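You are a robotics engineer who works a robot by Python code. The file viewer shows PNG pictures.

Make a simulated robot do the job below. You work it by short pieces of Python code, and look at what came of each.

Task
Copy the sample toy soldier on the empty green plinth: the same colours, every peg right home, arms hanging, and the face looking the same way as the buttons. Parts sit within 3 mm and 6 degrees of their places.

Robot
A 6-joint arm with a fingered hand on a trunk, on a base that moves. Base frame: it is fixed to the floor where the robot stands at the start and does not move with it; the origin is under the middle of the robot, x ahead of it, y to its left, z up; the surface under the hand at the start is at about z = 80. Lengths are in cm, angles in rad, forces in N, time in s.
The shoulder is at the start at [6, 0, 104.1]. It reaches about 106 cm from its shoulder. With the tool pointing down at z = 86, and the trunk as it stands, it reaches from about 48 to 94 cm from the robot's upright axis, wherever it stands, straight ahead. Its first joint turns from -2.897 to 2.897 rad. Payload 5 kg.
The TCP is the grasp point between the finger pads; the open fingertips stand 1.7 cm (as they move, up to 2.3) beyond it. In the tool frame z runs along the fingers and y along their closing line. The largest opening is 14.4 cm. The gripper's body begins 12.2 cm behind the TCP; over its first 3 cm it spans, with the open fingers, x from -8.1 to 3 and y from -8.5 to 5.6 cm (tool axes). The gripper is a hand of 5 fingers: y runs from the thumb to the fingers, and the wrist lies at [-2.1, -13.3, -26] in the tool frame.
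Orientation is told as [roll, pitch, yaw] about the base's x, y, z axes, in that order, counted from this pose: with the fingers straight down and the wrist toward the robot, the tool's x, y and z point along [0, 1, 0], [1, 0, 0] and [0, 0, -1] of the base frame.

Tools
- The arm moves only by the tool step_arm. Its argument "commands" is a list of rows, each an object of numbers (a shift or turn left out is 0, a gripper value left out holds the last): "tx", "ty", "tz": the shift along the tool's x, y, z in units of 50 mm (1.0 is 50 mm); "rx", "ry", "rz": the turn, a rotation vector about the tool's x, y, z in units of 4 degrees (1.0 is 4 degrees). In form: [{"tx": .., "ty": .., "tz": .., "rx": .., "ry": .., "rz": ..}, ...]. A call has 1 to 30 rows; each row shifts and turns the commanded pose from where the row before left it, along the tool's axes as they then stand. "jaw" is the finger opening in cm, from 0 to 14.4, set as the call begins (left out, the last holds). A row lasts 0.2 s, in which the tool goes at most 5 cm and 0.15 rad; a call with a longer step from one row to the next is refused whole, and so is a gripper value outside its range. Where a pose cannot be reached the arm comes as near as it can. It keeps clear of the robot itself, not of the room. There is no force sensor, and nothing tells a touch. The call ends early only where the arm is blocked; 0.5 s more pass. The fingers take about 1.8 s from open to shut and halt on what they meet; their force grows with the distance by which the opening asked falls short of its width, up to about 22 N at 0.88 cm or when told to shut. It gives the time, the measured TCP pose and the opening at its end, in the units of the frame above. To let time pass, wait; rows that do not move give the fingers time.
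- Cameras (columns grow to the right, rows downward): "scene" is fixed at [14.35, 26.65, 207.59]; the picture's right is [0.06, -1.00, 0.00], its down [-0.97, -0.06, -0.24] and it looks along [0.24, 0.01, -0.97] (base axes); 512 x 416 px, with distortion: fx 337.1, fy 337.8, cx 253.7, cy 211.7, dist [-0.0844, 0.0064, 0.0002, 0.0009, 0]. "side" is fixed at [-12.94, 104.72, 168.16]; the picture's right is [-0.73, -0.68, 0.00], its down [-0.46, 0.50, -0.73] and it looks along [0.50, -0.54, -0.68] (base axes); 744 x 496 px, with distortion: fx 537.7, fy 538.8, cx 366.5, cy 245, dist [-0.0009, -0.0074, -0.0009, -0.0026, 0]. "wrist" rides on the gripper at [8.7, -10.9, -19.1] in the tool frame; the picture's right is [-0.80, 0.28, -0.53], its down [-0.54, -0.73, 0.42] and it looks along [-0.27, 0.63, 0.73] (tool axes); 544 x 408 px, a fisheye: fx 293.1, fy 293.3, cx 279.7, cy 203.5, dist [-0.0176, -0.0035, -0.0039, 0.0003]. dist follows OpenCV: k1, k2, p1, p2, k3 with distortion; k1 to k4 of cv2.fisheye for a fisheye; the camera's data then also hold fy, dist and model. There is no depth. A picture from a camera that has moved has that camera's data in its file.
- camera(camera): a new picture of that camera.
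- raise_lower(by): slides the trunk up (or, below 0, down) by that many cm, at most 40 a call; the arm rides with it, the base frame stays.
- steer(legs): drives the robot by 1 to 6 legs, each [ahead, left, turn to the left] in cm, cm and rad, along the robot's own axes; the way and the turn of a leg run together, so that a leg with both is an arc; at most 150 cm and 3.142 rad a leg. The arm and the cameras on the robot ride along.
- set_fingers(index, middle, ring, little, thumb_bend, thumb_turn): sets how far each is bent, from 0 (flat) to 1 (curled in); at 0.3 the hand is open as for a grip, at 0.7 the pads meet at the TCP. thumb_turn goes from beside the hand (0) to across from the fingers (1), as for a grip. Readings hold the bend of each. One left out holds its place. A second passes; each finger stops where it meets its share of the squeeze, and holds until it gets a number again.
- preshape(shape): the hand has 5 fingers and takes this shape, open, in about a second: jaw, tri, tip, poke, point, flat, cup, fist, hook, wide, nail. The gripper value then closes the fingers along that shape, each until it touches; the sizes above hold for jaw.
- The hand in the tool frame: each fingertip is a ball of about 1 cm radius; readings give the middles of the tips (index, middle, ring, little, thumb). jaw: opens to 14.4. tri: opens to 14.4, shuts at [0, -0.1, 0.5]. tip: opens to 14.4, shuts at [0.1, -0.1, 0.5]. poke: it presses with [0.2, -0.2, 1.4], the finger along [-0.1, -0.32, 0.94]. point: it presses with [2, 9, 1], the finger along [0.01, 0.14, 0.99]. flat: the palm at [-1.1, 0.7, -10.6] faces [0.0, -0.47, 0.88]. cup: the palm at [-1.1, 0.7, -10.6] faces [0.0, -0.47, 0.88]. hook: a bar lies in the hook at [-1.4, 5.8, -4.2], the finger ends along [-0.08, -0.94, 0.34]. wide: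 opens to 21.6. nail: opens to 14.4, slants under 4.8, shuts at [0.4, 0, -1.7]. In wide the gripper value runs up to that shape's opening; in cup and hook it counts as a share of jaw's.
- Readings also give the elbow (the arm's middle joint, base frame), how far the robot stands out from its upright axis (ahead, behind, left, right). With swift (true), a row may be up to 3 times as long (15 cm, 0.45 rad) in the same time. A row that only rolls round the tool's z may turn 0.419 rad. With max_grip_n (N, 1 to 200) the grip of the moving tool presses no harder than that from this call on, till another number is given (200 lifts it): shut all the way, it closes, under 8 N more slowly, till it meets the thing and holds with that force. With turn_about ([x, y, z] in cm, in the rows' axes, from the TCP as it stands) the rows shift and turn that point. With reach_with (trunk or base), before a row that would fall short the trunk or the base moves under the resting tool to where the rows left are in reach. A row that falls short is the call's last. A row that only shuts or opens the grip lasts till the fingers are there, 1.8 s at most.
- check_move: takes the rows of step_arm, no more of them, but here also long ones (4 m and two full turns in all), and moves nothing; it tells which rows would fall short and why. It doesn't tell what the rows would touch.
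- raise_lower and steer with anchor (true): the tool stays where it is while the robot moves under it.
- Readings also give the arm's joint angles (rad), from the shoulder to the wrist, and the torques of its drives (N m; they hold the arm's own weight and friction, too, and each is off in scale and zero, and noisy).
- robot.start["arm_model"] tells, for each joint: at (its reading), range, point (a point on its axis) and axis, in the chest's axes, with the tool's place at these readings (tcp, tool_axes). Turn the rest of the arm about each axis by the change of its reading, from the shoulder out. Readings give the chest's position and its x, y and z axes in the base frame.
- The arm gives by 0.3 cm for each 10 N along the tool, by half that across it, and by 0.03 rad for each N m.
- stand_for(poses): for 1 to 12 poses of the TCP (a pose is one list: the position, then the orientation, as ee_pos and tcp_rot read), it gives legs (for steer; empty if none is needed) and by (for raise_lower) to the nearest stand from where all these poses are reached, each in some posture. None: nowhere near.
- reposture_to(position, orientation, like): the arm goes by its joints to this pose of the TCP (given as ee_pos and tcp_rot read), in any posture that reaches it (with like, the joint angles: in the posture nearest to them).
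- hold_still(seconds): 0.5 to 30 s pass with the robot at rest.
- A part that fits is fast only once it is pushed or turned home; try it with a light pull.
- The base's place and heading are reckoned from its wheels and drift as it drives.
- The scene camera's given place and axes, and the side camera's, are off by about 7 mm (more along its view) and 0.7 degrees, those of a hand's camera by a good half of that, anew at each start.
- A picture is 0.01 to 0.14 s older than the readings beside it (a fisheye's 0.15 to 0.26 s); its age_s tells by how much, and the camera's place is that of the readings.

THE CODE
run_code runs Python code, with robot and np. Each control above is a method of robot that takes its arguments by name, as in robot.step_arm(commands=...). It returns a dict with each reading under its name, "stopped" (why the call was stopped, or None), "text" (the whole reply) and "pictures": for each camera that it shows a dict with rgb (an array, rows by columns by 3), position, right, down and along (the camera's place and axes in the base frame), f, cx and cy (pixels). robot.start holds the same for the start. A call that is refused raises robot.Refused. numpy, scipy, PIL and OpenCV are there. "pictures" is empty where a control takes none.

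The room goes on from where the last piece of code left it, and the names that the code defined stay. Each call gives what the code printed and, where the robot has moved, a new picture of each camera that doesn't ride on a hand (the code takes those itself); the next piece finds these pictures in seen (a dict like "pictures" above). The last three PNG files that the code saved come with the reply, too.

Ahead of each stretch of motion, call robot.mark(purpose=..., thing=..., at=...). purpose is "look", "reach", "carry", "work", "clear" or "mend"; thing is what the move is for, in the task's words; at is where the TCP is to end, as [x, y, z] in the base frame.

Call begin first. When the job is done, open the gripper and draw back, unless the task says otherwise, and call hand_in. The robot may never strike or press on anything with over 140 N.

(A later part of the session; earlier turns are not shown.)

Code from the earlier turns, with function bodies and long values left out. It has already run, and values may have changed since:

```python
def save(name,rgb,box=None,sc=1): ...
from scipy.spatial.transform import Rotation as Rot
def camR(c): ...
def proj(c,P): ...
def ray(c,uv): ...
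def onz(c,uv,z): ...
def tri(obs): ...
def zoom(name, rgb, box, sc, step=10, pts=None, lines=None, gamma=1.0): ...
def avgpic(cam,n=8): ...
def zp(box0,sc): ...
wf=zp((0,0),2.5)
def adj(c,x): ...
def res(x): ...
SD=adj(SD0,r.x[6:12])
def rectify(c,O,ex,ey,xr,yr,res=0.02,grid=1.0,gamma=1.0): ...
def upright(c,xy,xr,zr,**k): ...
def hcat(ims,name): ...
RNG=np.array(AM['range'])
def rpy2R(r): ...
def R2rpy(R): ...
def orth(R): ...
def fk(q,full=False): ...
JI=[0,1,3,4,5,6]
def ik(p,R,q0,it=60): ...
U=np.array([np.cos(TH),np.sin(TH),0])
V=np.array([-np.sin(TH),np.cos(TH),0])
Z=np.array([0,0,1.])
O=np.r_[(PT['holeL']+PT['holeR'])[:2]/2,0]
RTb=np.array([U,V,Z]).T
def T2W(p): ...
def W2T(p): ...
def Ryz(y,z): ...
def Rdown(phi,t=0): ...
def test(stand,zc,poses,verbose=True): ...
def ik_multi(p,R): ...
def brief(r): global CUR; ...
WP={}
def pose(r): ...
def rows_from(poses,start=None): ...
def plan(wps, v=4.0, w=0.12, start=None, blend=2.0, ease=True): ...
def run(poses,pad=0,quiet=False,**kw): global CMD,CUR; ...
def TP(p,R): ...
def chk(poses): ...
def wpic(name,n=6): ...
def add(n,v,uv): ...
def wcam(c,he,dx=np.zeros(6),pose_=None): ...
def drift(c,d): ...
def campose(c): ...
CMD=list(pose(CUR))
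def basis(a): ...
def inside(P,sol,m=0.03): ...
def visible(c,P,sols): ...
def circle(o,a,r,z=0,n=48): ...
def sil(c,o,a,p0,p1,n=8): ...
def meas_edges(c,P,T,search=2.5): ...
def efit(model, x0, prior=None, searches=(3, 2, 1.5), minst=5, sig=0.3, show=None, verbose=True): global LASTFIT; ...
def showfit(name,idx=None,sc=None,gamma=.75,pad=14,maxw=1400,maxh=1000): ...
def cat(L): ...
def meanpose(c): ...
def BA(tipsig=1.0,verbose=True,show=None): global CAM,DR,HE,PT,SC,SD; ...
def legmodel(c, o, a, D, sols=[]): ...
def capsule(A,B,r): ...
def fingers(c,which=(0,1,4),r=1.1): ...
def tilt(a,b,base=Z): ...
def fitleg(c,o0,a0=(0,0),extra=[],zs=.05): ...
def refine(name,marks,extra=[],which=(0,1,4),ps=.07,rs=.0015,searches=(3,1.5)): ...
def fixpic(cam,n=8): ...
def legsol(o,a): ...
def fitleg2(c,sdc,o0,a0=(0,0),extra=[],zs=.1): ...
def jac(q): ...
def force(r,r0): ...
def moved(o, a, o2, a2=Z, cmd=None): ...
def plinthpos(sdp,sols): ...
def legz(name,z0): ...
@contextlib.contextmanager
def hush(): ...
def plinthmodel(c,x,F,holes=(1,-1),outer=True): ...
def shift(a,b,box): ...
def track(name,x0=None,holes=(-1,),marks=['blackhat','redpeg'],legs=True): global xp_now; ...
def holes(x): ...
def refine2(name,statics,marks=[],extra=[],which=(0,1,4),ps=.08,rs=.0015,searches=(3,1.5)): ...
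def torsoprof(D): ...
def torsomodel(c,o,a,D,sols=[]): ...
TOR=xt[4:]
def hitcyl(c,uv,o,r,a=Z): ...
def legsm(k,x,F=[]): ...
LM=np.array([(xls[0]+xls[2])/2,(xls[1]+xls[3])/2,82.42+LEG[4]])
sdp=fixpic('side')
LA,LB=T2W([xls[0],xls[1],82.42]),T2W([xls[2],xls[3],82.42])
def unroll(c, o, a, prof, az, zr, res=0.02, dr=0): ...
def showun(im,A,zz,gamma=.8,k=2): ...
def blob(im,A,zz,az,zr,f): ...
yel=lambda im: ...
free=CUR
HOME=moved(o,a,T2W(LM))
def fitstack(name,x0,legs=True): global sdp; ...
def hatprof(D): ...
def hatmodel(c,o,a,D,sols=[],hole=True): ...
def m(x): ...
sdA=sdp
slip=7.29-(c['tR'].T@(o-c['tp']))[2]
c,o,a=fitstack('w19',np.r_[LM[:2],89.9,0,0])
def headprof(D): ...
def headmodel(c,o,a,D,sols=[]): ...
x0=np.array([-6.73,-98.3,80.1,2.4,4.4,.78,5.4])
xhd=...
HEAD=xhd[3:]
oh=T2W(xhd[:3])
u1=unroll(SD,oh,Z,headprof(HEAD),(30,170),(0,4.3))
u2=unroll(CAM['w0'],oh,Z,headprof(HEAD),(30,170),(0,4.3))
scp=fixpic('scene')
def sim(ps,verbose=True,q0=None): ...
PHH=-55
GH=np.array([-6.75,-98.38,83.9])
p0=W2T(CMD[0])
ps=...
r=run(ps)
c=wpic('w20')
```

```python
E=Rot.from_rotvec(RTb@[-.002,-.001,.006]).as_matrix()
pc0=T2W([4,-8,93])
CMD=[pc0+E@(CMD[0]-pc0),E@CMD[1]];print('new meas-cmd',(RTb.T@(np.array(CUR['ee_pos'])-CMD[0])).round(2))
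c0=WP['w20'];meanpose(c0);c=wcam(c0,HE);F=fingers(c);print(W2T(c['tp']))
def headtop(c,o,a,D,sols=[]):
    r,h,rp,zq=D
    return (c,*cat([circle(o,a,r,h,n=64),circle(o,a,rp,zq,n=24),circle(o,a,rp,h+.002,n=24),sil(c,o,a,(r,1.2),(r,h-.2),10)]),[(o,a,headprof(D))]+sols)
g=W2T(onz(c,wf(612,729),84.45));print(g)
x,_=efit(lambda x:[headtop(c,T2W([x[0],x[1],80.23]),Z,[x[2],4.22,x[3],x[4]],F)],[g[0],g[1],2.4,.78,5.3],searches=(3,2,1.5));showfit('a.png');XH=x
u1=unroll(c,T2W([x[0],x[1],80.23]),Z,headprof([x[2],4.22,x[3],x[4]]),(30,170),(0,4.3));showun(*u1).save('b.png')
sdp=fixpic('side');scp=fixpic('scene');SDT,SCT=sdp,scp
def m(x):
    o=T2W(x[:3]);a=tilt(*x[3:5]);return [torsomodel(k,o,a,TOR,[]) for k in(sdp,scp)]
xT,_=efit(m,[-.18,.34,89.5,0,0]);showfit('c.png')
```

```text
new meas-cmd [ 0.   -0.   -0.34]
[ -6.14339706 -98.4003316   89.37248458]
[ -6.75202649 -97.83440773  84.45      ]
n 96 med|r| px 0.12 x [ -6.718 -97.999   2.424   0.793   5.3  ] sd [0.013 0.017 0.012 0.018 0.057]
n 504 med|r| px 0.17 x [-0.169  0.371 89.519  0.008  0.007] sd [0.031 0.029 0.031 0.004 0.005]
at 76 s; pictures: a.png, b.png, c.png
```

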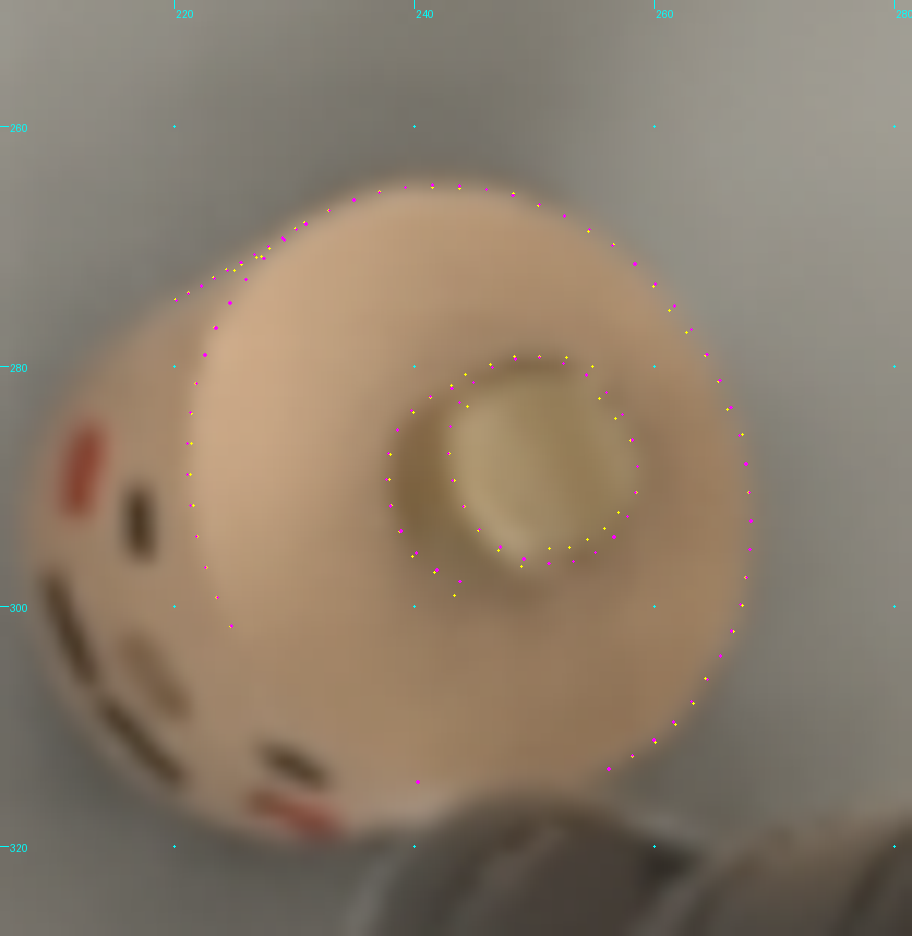

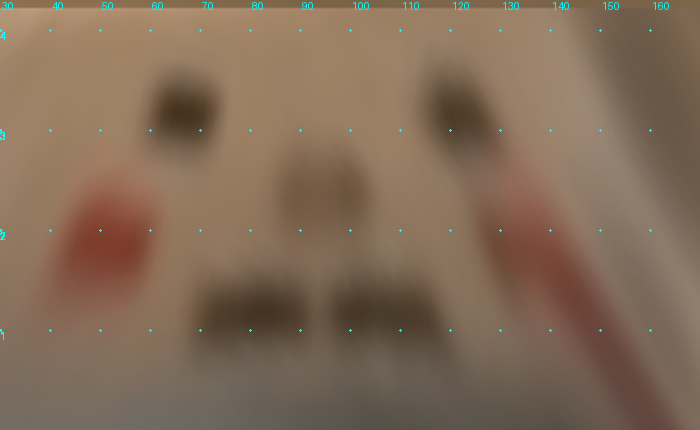

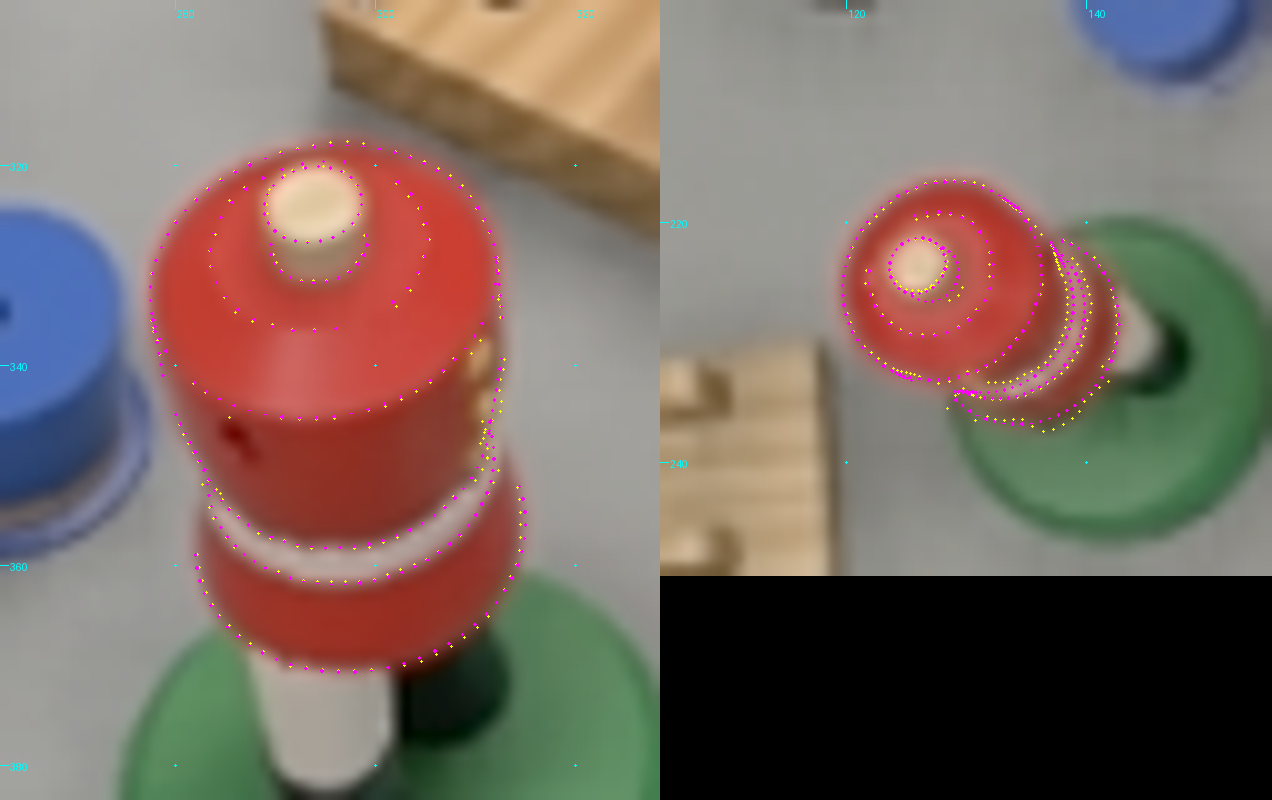

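```python
GH=np.array([-6.63,-98.12,83.65])+np.r_[(RTb.T@(CMD[0]-c['tp']))[:2],0]
r=run(plan([TP(GH+[0,0,3.2],Rdown(PHH)),TP(GH,Rdown(PHH))],v=2.2),jaw=6.6,quiet=True)
r=run([tuple(CMD)],jaw=0,pad=1)
c0=wpic('w21');meanpose(c0);c=wcam(c0,HE);F=fingers(c);HEAD=np.array([2.42,4.22,.79,5.3])
x,_=efit(lambda x:[headtop(c,T2W([x[0],x[1],80.23]),Z,HEAD,F)],XH[:2],searches=(4,3,2,1.5));showfit('a.png')
oh=T2W([x[0],x[1],80.23]);print('tcp',W2T(c['tp']),'in tool',c['tR'].T@(oh-c['tp']))
u1=unroll(c,oh,Z,headprof(HEAD),(30,170),(0,4.3));showun(*u1).save('b.png')
dark=lambda im:-im[...,0]
print(blob(*u1,(55,80),(2.7,3.8),dark),blob(*u1,(80,110),(1.8,3.0),dark))
```

```text
rows 4 meas-cmd T [ 0.07 -0.21 -0.3 ] rot [-0.0008 -0.0006  0.002 ]
t 79.9 stop None pos [49.46, -25.67, 83.4] T [ -6.61 -98.34  83.4 ] rot [0.0, -0.002, -0.738] open 3.91
  q [0.84, 0.846, 0.0, 0.995, -0.098, 0.763, -0.361] tau [0.69, -37.57, 0.01, -16.46, 0.33, -1.97, 0.2] chest [-14.3, 34.0, 96.2]
  bend [0.59, 0.6, 1.0, 1.0, 0.59, 1.0] tips [[1.08, 2.92, 0.62], [-1.31, 2.89, 0.49], [-3.45, -0.88, -8.88], [-5.09, -0.92, -9.74], [0.1, -3.05, 0.35]]
  rows 2 meas-cmd T [ 0.08 -0.17 -0.25] rot [-0.0016 -0.0011  0.002 ]
n 75 med|r| px 0.12 x [ -6.651 -98.274] sd [0.011 0.013]
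tcp [ -6.63724961 -98.21855489  83.44236705] in tool [-0.0447814   0.03382044  3.21237764]
(np.float64(66.41), np.float64(3.203)) (np.float64(106.54), np.float64(2.439))
at 80 s; pictures: scene, side, a.png, b.png
```

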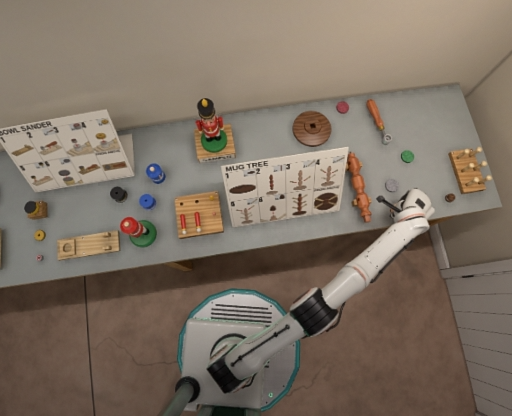

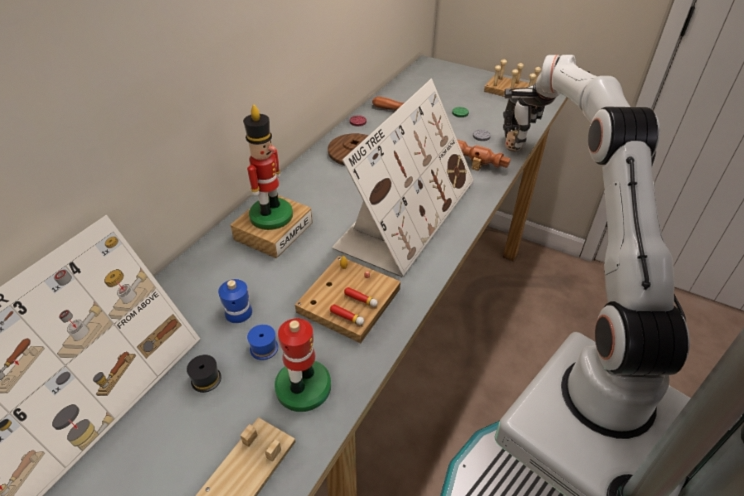

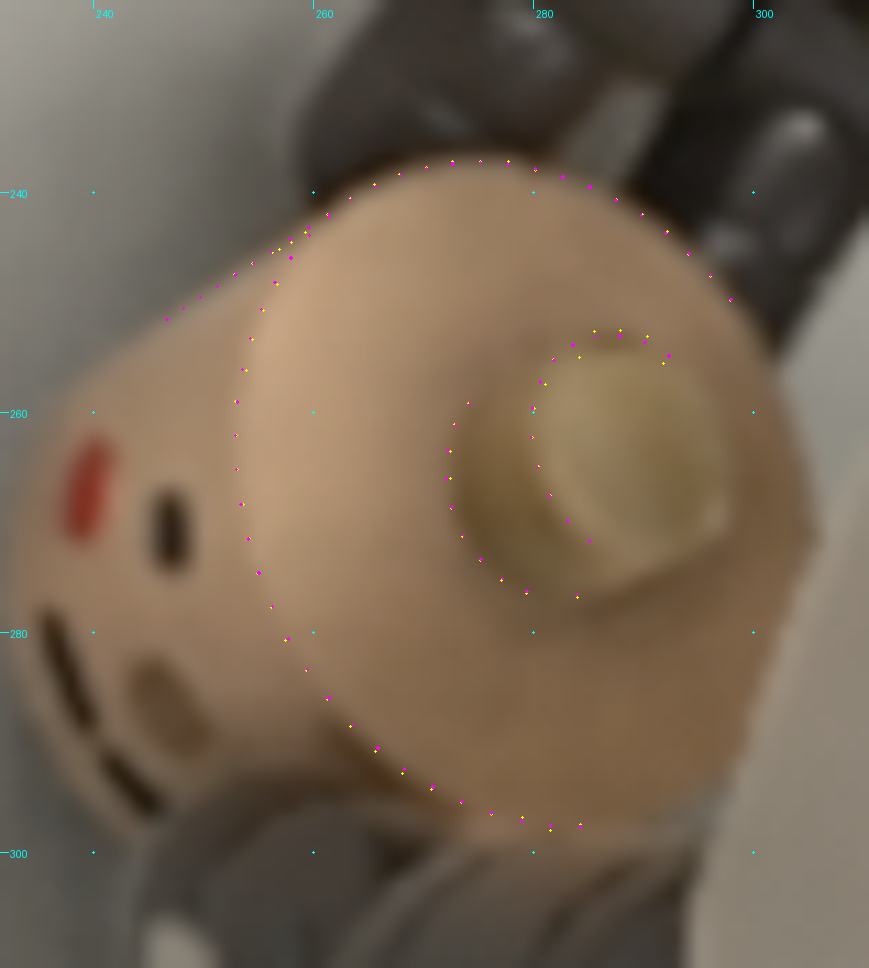

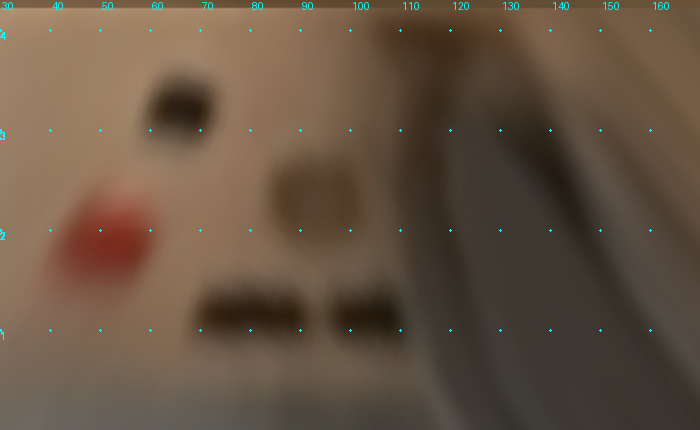

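```python
oT=T2W(xT[:3]);aT=tilt(*xT[3:5]);neck=W2T(oT+aT*7.96);print(neck)
PH3=36.8
HV=np.array([neck[0],neck[1],103.2])
robot.mark(purpose='carry',thing='head',at=[float(x) for x in T2W(HV-[0,0,2.2])])
ps=plan([TP(GH+[0,0,1.5],Rdown(PHH))],v=1.5)
ps+=plan([TP(GH+[-.5,0,10],Rdown(PHH)),TP([-10,-80,103],Rdown(-42)),TP([-10,-30,105],Rdown(3)),TP(HV+[0,0,2],Rdown(PH3)),TP(HV,Rdown(PH3))],v=4.6,w=.13,blend=2.5,start=ps[-1])
print(len(ps));sim(ps)
r=run(ps)
c=wpic('w22');save('a.png',c['rgb'],None,2.5)
```

```text
[-0.11606797  0.30789495 97.47831391]
27
end q [-0.64 -0.02  1.74 -0.06  0.92 -0.55] max step [0.13 0.14 0.17 0.04 0.11 0.07] min|q6| 0.76 err 0.0000 
t 86.4 stop None pos [34.27, 72.17, 103.13] T [ -0.09   0.46 103.13] rot [-0.004, 0.0, 0.859] open 3.9
  q [-0.648, -0.019, 0.0, 1.747, -0.065, 0.916, -0.545] tau [1.16, -19.79, 0.01, -17.22, 0.61, -1.9, 0.16] chest [-14.38, 34.17, 96.3]
  bend [0.6, 0.6, 1.0, 1.0, 0.59, 1.0] tips [[1.24, 2.9, 0.45], [-1.31, 2.89, 0.49], [-3.66, -0.64, -9.21], [-5.28, -0.86, -9.97], [-0.04, -3.05, 0.42]]
  rows 27 meas-cmd T [ 0.03  0.15 -0.07] rot [-0.0032 -0.0024 -0.0032]
at 86 s; pictures: scene, side, a.png
```

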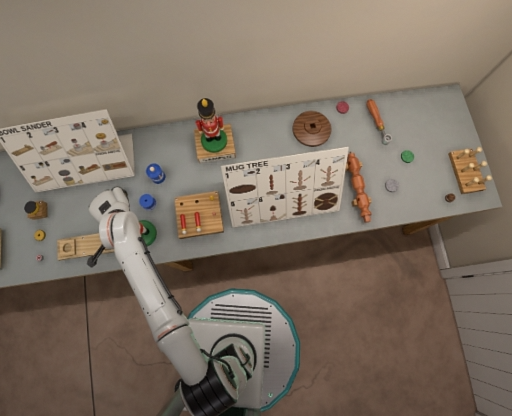

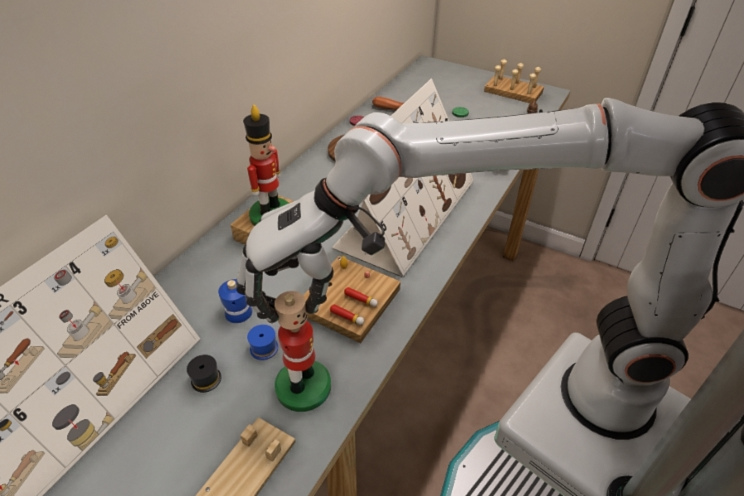

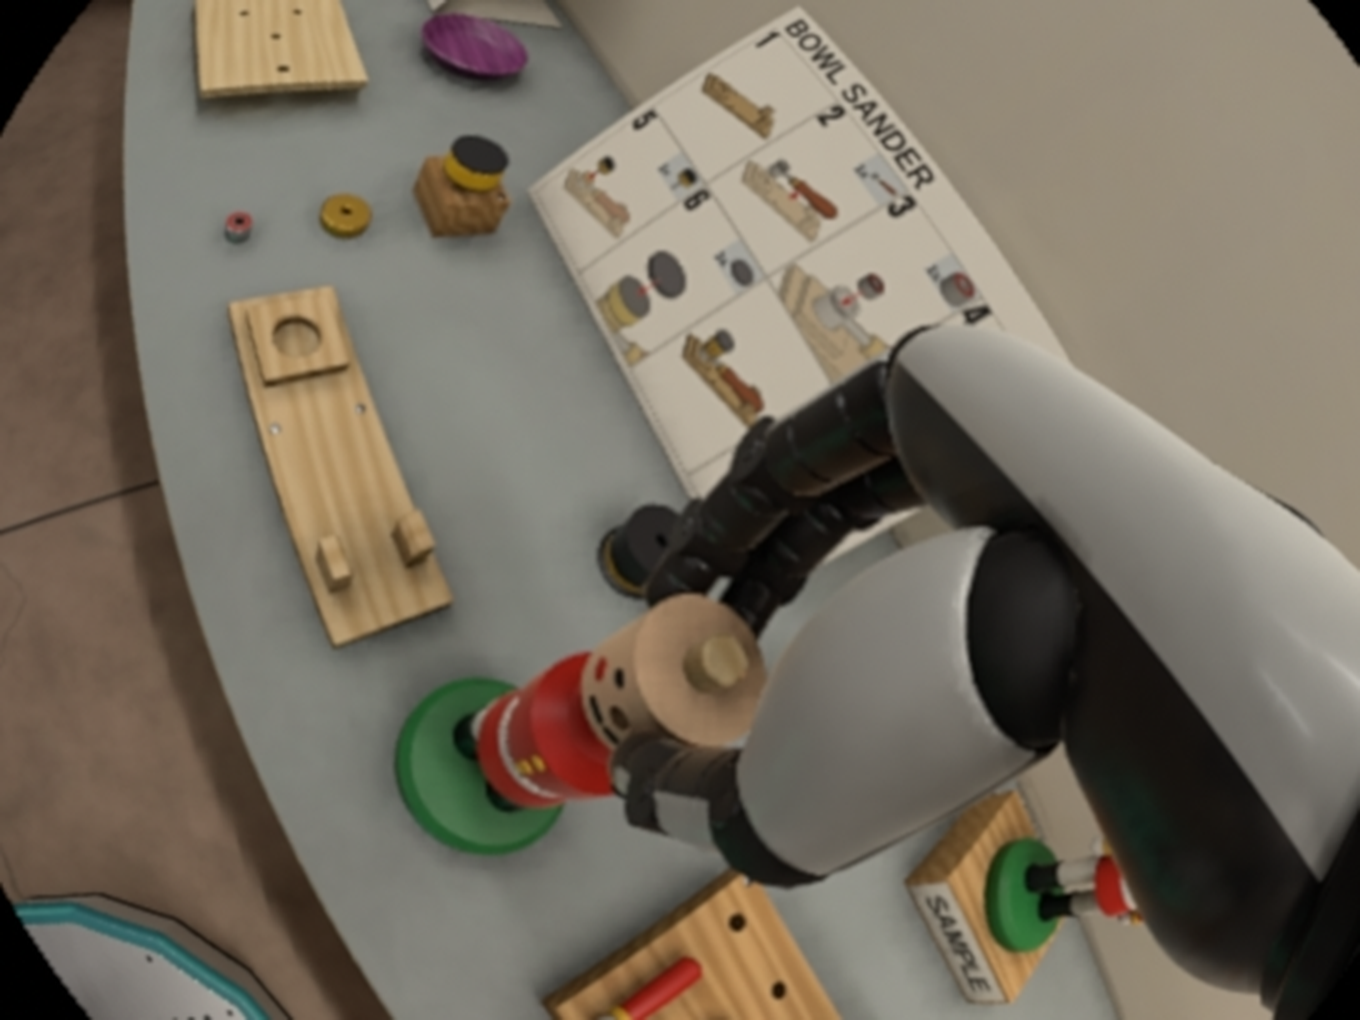

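```python
sdp=fixpic('side');c0=WP['w22'];meanpose(c0);c=wcam(c0,HE);F=fingers(c)
xp_now=np.array([-.165,.36,82.345,.085])
og=c['tp']+c['tR']@[-.04,.03,3.21]
xw,_=efit(lambda x:[headtop(c,T2W(x[:3]),tilt(*x[3:5]),HEAD,F)],[*W2T(og),0,0],prior=lambda x:np.r_[(x[2]-og[2])/.2,x[3:]/.02],searches=(3,2,1.5));print(c['tR'].T@(T2W(xw[:3])-c['tp']))
def m(x):
    c=wcam(c0,HE,x[:6]);o=T2W(x[6:9]);a=tilt(*x[9:11]);hs=(o,a,headprof(HEAD));ot=T2W(x[11:14]);ts=(ot,Z,torsoprof(TOR));L=[ts,hs,legsol(LA,Z),legsol(LB,Z)]
    return [plinthmodel(c,xp_now,F+L,holes=()),torsomodel(c,ot,Z,TOR,F+[hs]),torsomodel(sdp,ot,Z,TOR,F+[hs]),torsomodel(SCT,ot,Z,TOR,[]),torsomodel(SDT,ot,Z,TOR,[]),headtop(c,o,a,HEAD,F),headtop(sdp,o,a,HEAD,F)]
x,sd=efit(m,[0,0,0,0,0,0]+list(xw)+[-.14,.34,89.5],prior=lambda x:np.r_[x[:3]/.12,x[3:6]/.003,x[9:11]/.02]*2);showfit('a.png',idx=[0,1])
c=wcam(c0,HE,x[:6]);CAM['w22']=c;o=T2W(x[6:9]);a=tilt(*x[9:11]);oT=T2W(x[11:14]);print('tcp',W2T(c['tp']),'in tool',c['tR'].T@(o-c['tp']),'axis',RTb.T@a)
u1=unroll(c,o,a,headprof(HEAD),(130,220),(0,4.3));u2=unroll(c,oT,Z,torsoprof(TOR),(150,220),(3,7.2),dr=.08)
print('eye',blob(*u1,(146,170),(2.7,3.8),dark),'nose',blob(*u1,(172,197),(1.7,3.0),dark),'btn',[blob(*u2,(172,198),z,yel) for z in((5.9,7),(4.6,5.8))])
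hcat([showun(*u1),showun(*u2)],'b.png')
```

```text
n 78 med|r| px 0.12 x [ -0.058   0.432 100.078   0.006  -0.001] sd [0.129 0.061 0.13  0.014 0.012]
[ 0.01437174 -0.0083457   3.07431077]
n 1179 med|r| px 0.17 x [ -0.105   0.227  -0.013  -0.005  -0.001   0.     -0.25    0.649 100.19   -0.002   0.009  -0.14    0.324  89.515] sd [0.037 0.027 0.057 0.001 0.001 0.003 0.056 0.044 0.054 0.009 0.008 0.015 0.015 0.029]
tcp [ -0.10172337   0.6785794  103.138488  ] in tool [ 0.08517609 -0.12796763  2.9484358 ] axis [0.00934877 0.00212929 0.99995403]
eye (np.float64(157.7), np.float64(3.229)) nose (np.float64(183.75), np.float64(2.417)) btn [(np.float64(185.86), np.float64(6.629)), (np.float64(185.77), np.float64(5.127))]
at 86 s; pictures: a.png, b.png
```

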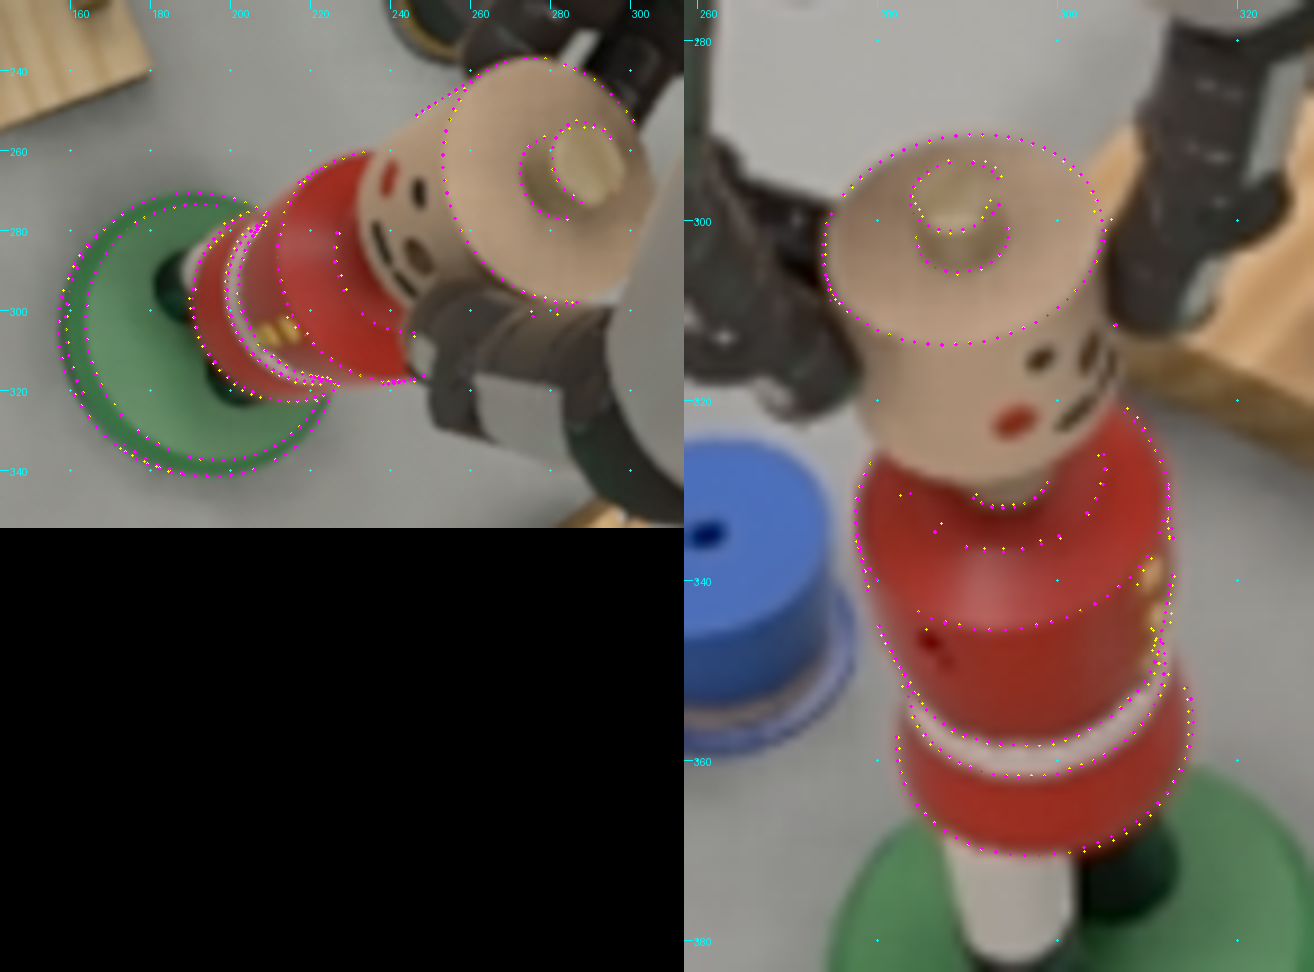

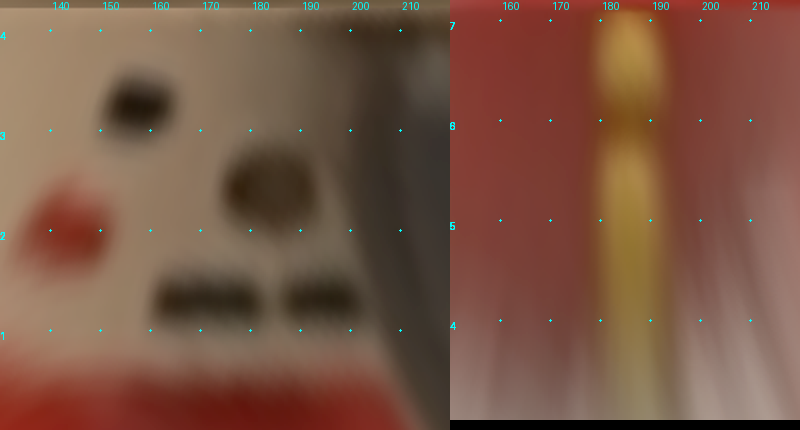

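```python
def yawed(P,o,deg):
    R=Rot.from_rotvec([0,0,np.radians(deg)]).as_matrix();return o+R@(P[0]-o),R@P[1]
free=CUR
seat=oT+8.14*Z
HOME=yawed(moved(o,(a+Z)/np.linalg.norm(a+Z),seat),seat,1.2)
robot.mark(purpose='work',thing='head',at=[float(x) for x in HOME[0]])
r=run(plan([(HOME[0]+1.5*Z,HOME[1])],v=.6,ease=False))
def fithead(name,xw0):
    global sdp,c0
    sdp=fixpic('side');c0=wpic(name);meanpose(c0);F=fingers(wcam(c0,HE))
    def m(x):
        c=wcam(c0,HE,x[:6]);o=T2W(x[6:9]);a=tilt(*x[9:11]);hs=(o,a,headprof(HEAD));ot=T2W(x[11:14]);at=tilt(*x[14:16]);ts=(ot,at,torsoprof(TOR));L=[ts,hs,legsol(LA,Z),legsol(LB,Z)]
        return [plinthmodel(c,xp_now,F+L,holes=()),torsomodel(c,ot,at,TOR,F+[hs]),torsomodel(sdp,ot,at,TOR,F+[hs]),headtop(c,o,a,HEAD,F),headtop(sdp,o,a,HEAD,F)]
    x,sd=efit(m,[-.05,.12,0,0,0,0]+list(xw0)+[0,0,-.14,.33,89.5,0,0],prior=lambda x:np.r_[x[:3]/.12,x[3:6]/.003,x[9:11]/.02,(x[13]-89.51)/.15,x[14:16]/.02]*2,verbose=False,searches=(3,3,2,1.5))
    c=wcam(c0,HE,x[:6]);CAM[name]=c;o=T2W(x[6:9]);a=tilt(*x[9:11]);ot=T2W(x[11:14]);at=tilt(*x[14:16])
    print('tcp',W2T(c['tp']).round(2),'head',x[6:9].round(2),(RTb.T@a).round(3),'in tool',(c['tR'].T@(o-c['tp'])).round(2),'body',x[11:14].round(2),(RTb.T@at).round(3),'seat',W2T(ot+8.14*at).round(2))
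    u1=unroll(c,o,a,headprof(HEAD),(130,220),(0,4.3));u2=unroll(c,ot,at,torsoprof(TOR),(150,220),(3,7.2),dr=.08)
    print('face by eye %.1f'%(blob(*u1,(146,170),(2.7,3.8),dark)[0]+27.2),'btn',[blob(*u2,(172,198),z,yel)[0] for z in((5.9,7),(4.6,5.8))])
    return c,o,a,ot,at
c,o,a,ot,at=fithead('w23',W2T(seat)+[0,0.05,1.5]);showfit('a.png')
```

```text
t 87.4 stop None pos [34.46, 71.82, 101.89] T [  0.02   0.07 101.89] rot [-0.006, -0.009, 0.877] open 3.91
  q [-0.63, -0.023, 0.0, 1.78, -0.014, 0.878, -0.592] tau [0.29, -20.49, 0.14, -17.19, 0.57, -1.73, 0.26] chest [-14.38, 34.17, 96.3]
  bend [0.6, 0.6, 1.0, 1.0, 0.59, 1.0] tips [[1.22, 2.79, 0.43], [-1.22, 2.81, 0.46], [-3.61, -0.56, -9.21], [-5.28, -0.86, -9.97], [-0.04, -3.05, 0.42]]
  rows 2 meas-cmd T [ 0.03  0.09 -0.27] rot [-0.0004 -0.0061 -0.0062]
tcp [  0.09   0.17 102.  ] head [-0.03  0.16 99.02] [ 0.004 -0.005  1.   ] in tool [ 0.08 -0.12  2.97] body [-0.18  0.32 89.49] [0.007 0.    1.   ] seat [-0.12  0.32 97.63]
face by eye 185.9 btn [np.float64(185.16), np.float64(186.01)]
at 87 s; pictures: scene, side, a.png
```

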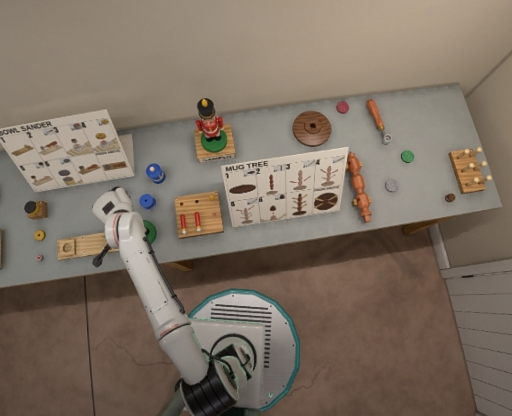

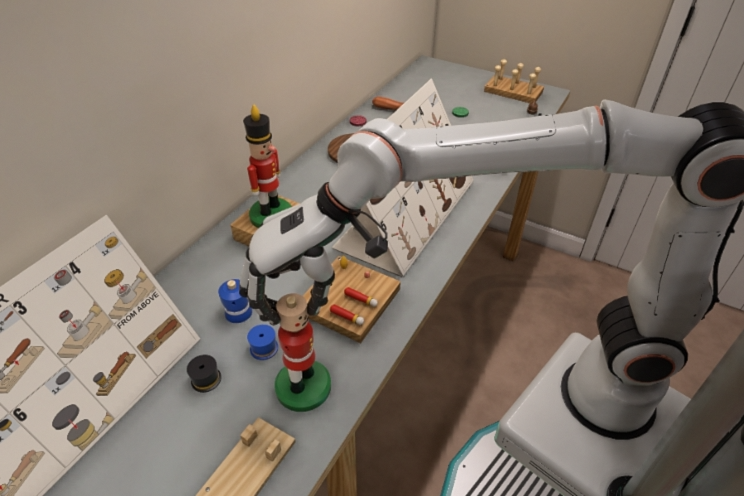

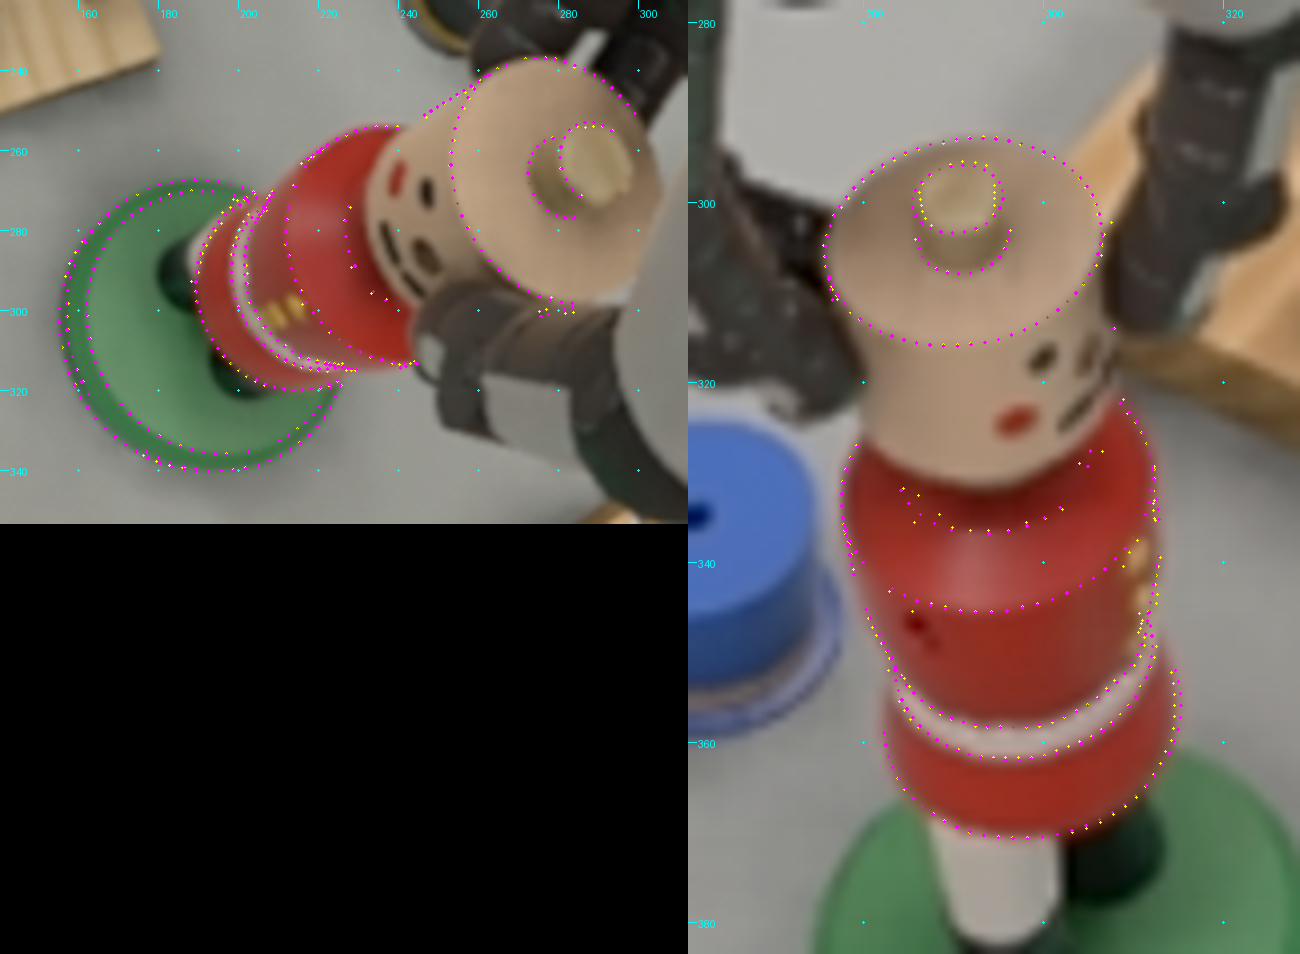

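```python
free=CUR
HOME=(CMD[0]+RTb@[-.06,.10,-1.39],CMD[1])
r=run([(HOME[0]+1.2*Z,HOME[1])]+plan([(HOME[0]-.35*Z,HOME[1])],v=.4,ease=False,start=(HOME[0]+1.2*Z,HOME[1])));force(r,free)
c,o,a,ot,at=fithead('w24',W2T(seat));showfit('a.png')
```

```text
t 88.6 stop None pos [34.41, 72.04, 100.55] T [  0.02   0.3  100.55] rot [-0.006, -0.011, 0.877] open 3.99
  q [-0.635, -0.021, 0.0, 1.813, 0.003, 0.833, -0.585] tau [0.36, -16.32, -0.03, -12.94, 0.31, -1.28, 0.11] chest [-14.4, 34.15, 96.31]
  bend [0.6, 0.6, 1.0, 1.0, 0.59, 1.0] tips [[1.22, 2.79, 0.43], [-1.22, 2.81, 0.46], [-3.61, -0.56, -9.21], [-5.28, -0.86, -9.97], [-0.04, -3.05, 0.42]]
  rows 5 meas-cmd T [0.09 0.22 0.13] rot [ 0.0009 -0.0077 -0.0062]
  dtau [ 0.07  4.17  4.25 -0.26  0.45 -0.15] push T [ 0.9  0.7 -7.9]
tcp [ -0.06   0.29 100.58] head [-0.12  0.3  97.58] [ 0.002 -0.017  1.   ] in tool [ 0.06 -0.07  3.  ] body [-0.18  0.27 89.44] [0.008 0.002 1.   ] seat [-0.12  0.29 97.58]
face by eye 186.5 btn [np.float64(186.66), np.float64(185.75)]
at 89 s; pictures: scene, side, a.png
```

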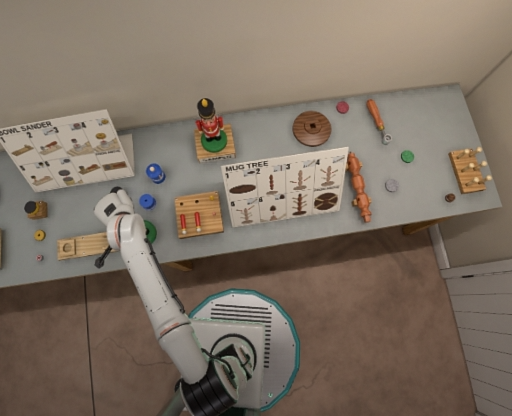

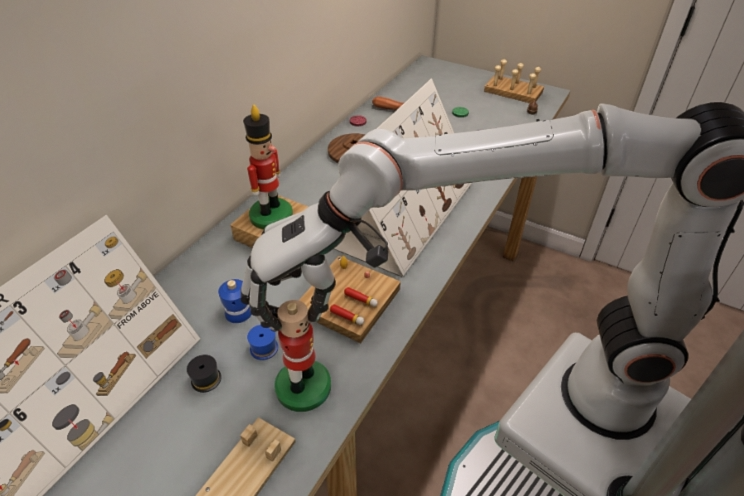

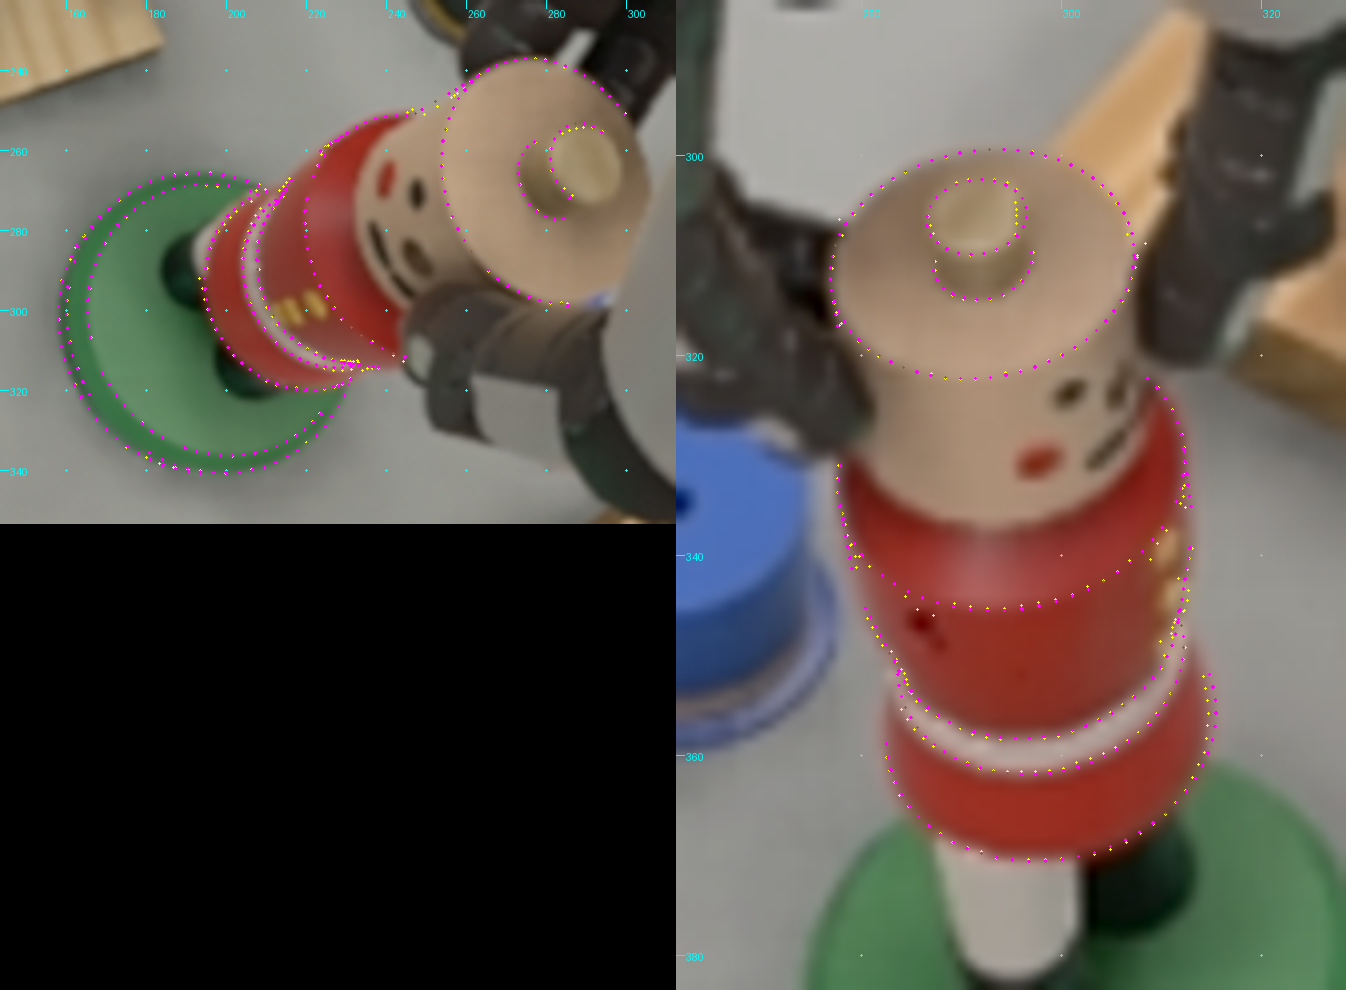

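```python
robot.mark(purpose='work',thing='head',at=[float(x) for x in HOME[0]+2.8*Z])
r=run([(HOME[0]+.1*Z,HOME[1])],quiet=True)
r=run([tuple(CMD)],jaw=5.6,quiet=True)
Rp=RTb@Rdown(38);Rp=Rp@Rot.from_rotvec([-.045,0,0]).as_matrix()
print('tip heights',[round(float((Rp@np.array(t))[2]),2) for t in([1.25,1.8,.56],[-1.25,1.8,.52],[0,-1.8,.38])])
top=np.array([-.12,.30,101.82])
off=Rp@np.array([0,-.2,.47])
PP=(T2W(top)+1.05*Z-off+RTb@[-.04,-.12,.25],Rp)
r=run(plan([(PP[0]+.55*Z,PP[1])],v=1.6,ease=False),quiet=True)
r=run([tuple(CMD)],jaw=1.7);free=r
c,o,a,ot,at=fithead('w25',W2T(seat))
hcat([zoom(None,c['rgb'],(190,205,330,345),5,step=20,gamma=.7),zoom(None,sdp['rgb'],(255,270,335,350),9,step=10,gamma=.7)],'a.png')
print([W2T(c['tp']+c['tR']@t).round(2) for t in c['tips'][[0,1,4]]])
```

```text
rows 1 meas-cmd T [ 0.04  0.22 -0.29] rot [-0.0019 -0.0074 -0.0042]
  rows 1 meas-cmd T [-0.    0.11 -0.32] rot [-0.0008 -0.0039 -0.0052]
tip heights [-0.48, -0.44, -0.46]
  rows 3 meas-cmd T [-0.03  0.08 -0.4 ] rot [-0.0002 -0.0014  0.0018]
t 93.4 stop None pos [34.33, 72.09, 103.73] T [ -0.05   0.36 103.73] rot [-0.001, -0.046, 0.885] open 1.67
  q [-0.63, -0.047, 0.0, 1.775, 0.009, 0.874, -0.606] tau [0.62, -19.29, 0.04, -16.71, 0.68, -1.89, 0.21] chest [-14.38, 34.16, 96.3]
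  bend [0.65, 0.65, 0.95, 0.96, 0.65, 1.0] tips [[1.19, 1.84, 0.61], [-1.33, 1.84, 0.51], [-3.52, -0.98, -7.95], [-5.13, -1.24, -8.78], [0.03, -1.97, 0.35]]
  rows 1 meas-cmd T [-0.03  0.07 -0.42] rot [-0.0002 -0.0014  0.0018]
tcp [ -0.08   0.47 103.71] head [-0.13  0.25 97.51] [ 0.025 -0.001  1.   ] in tool [-0.13 -0.47  6.18] body [-0.14  0.25 89.37] [0.01  0.002 1.   ] seat [-0.05  0.27 97.51]
face by eye 185.7 btn [np.float64(185.7), np.float64(185.92)]
[array([  0.65,   2.56, 103.19]), array([  2.2 ,   0.57, 103.29]), array([ -1.64,  -0.71, 103.26])]
at 93 s; pictures: scene, side, a.png
```

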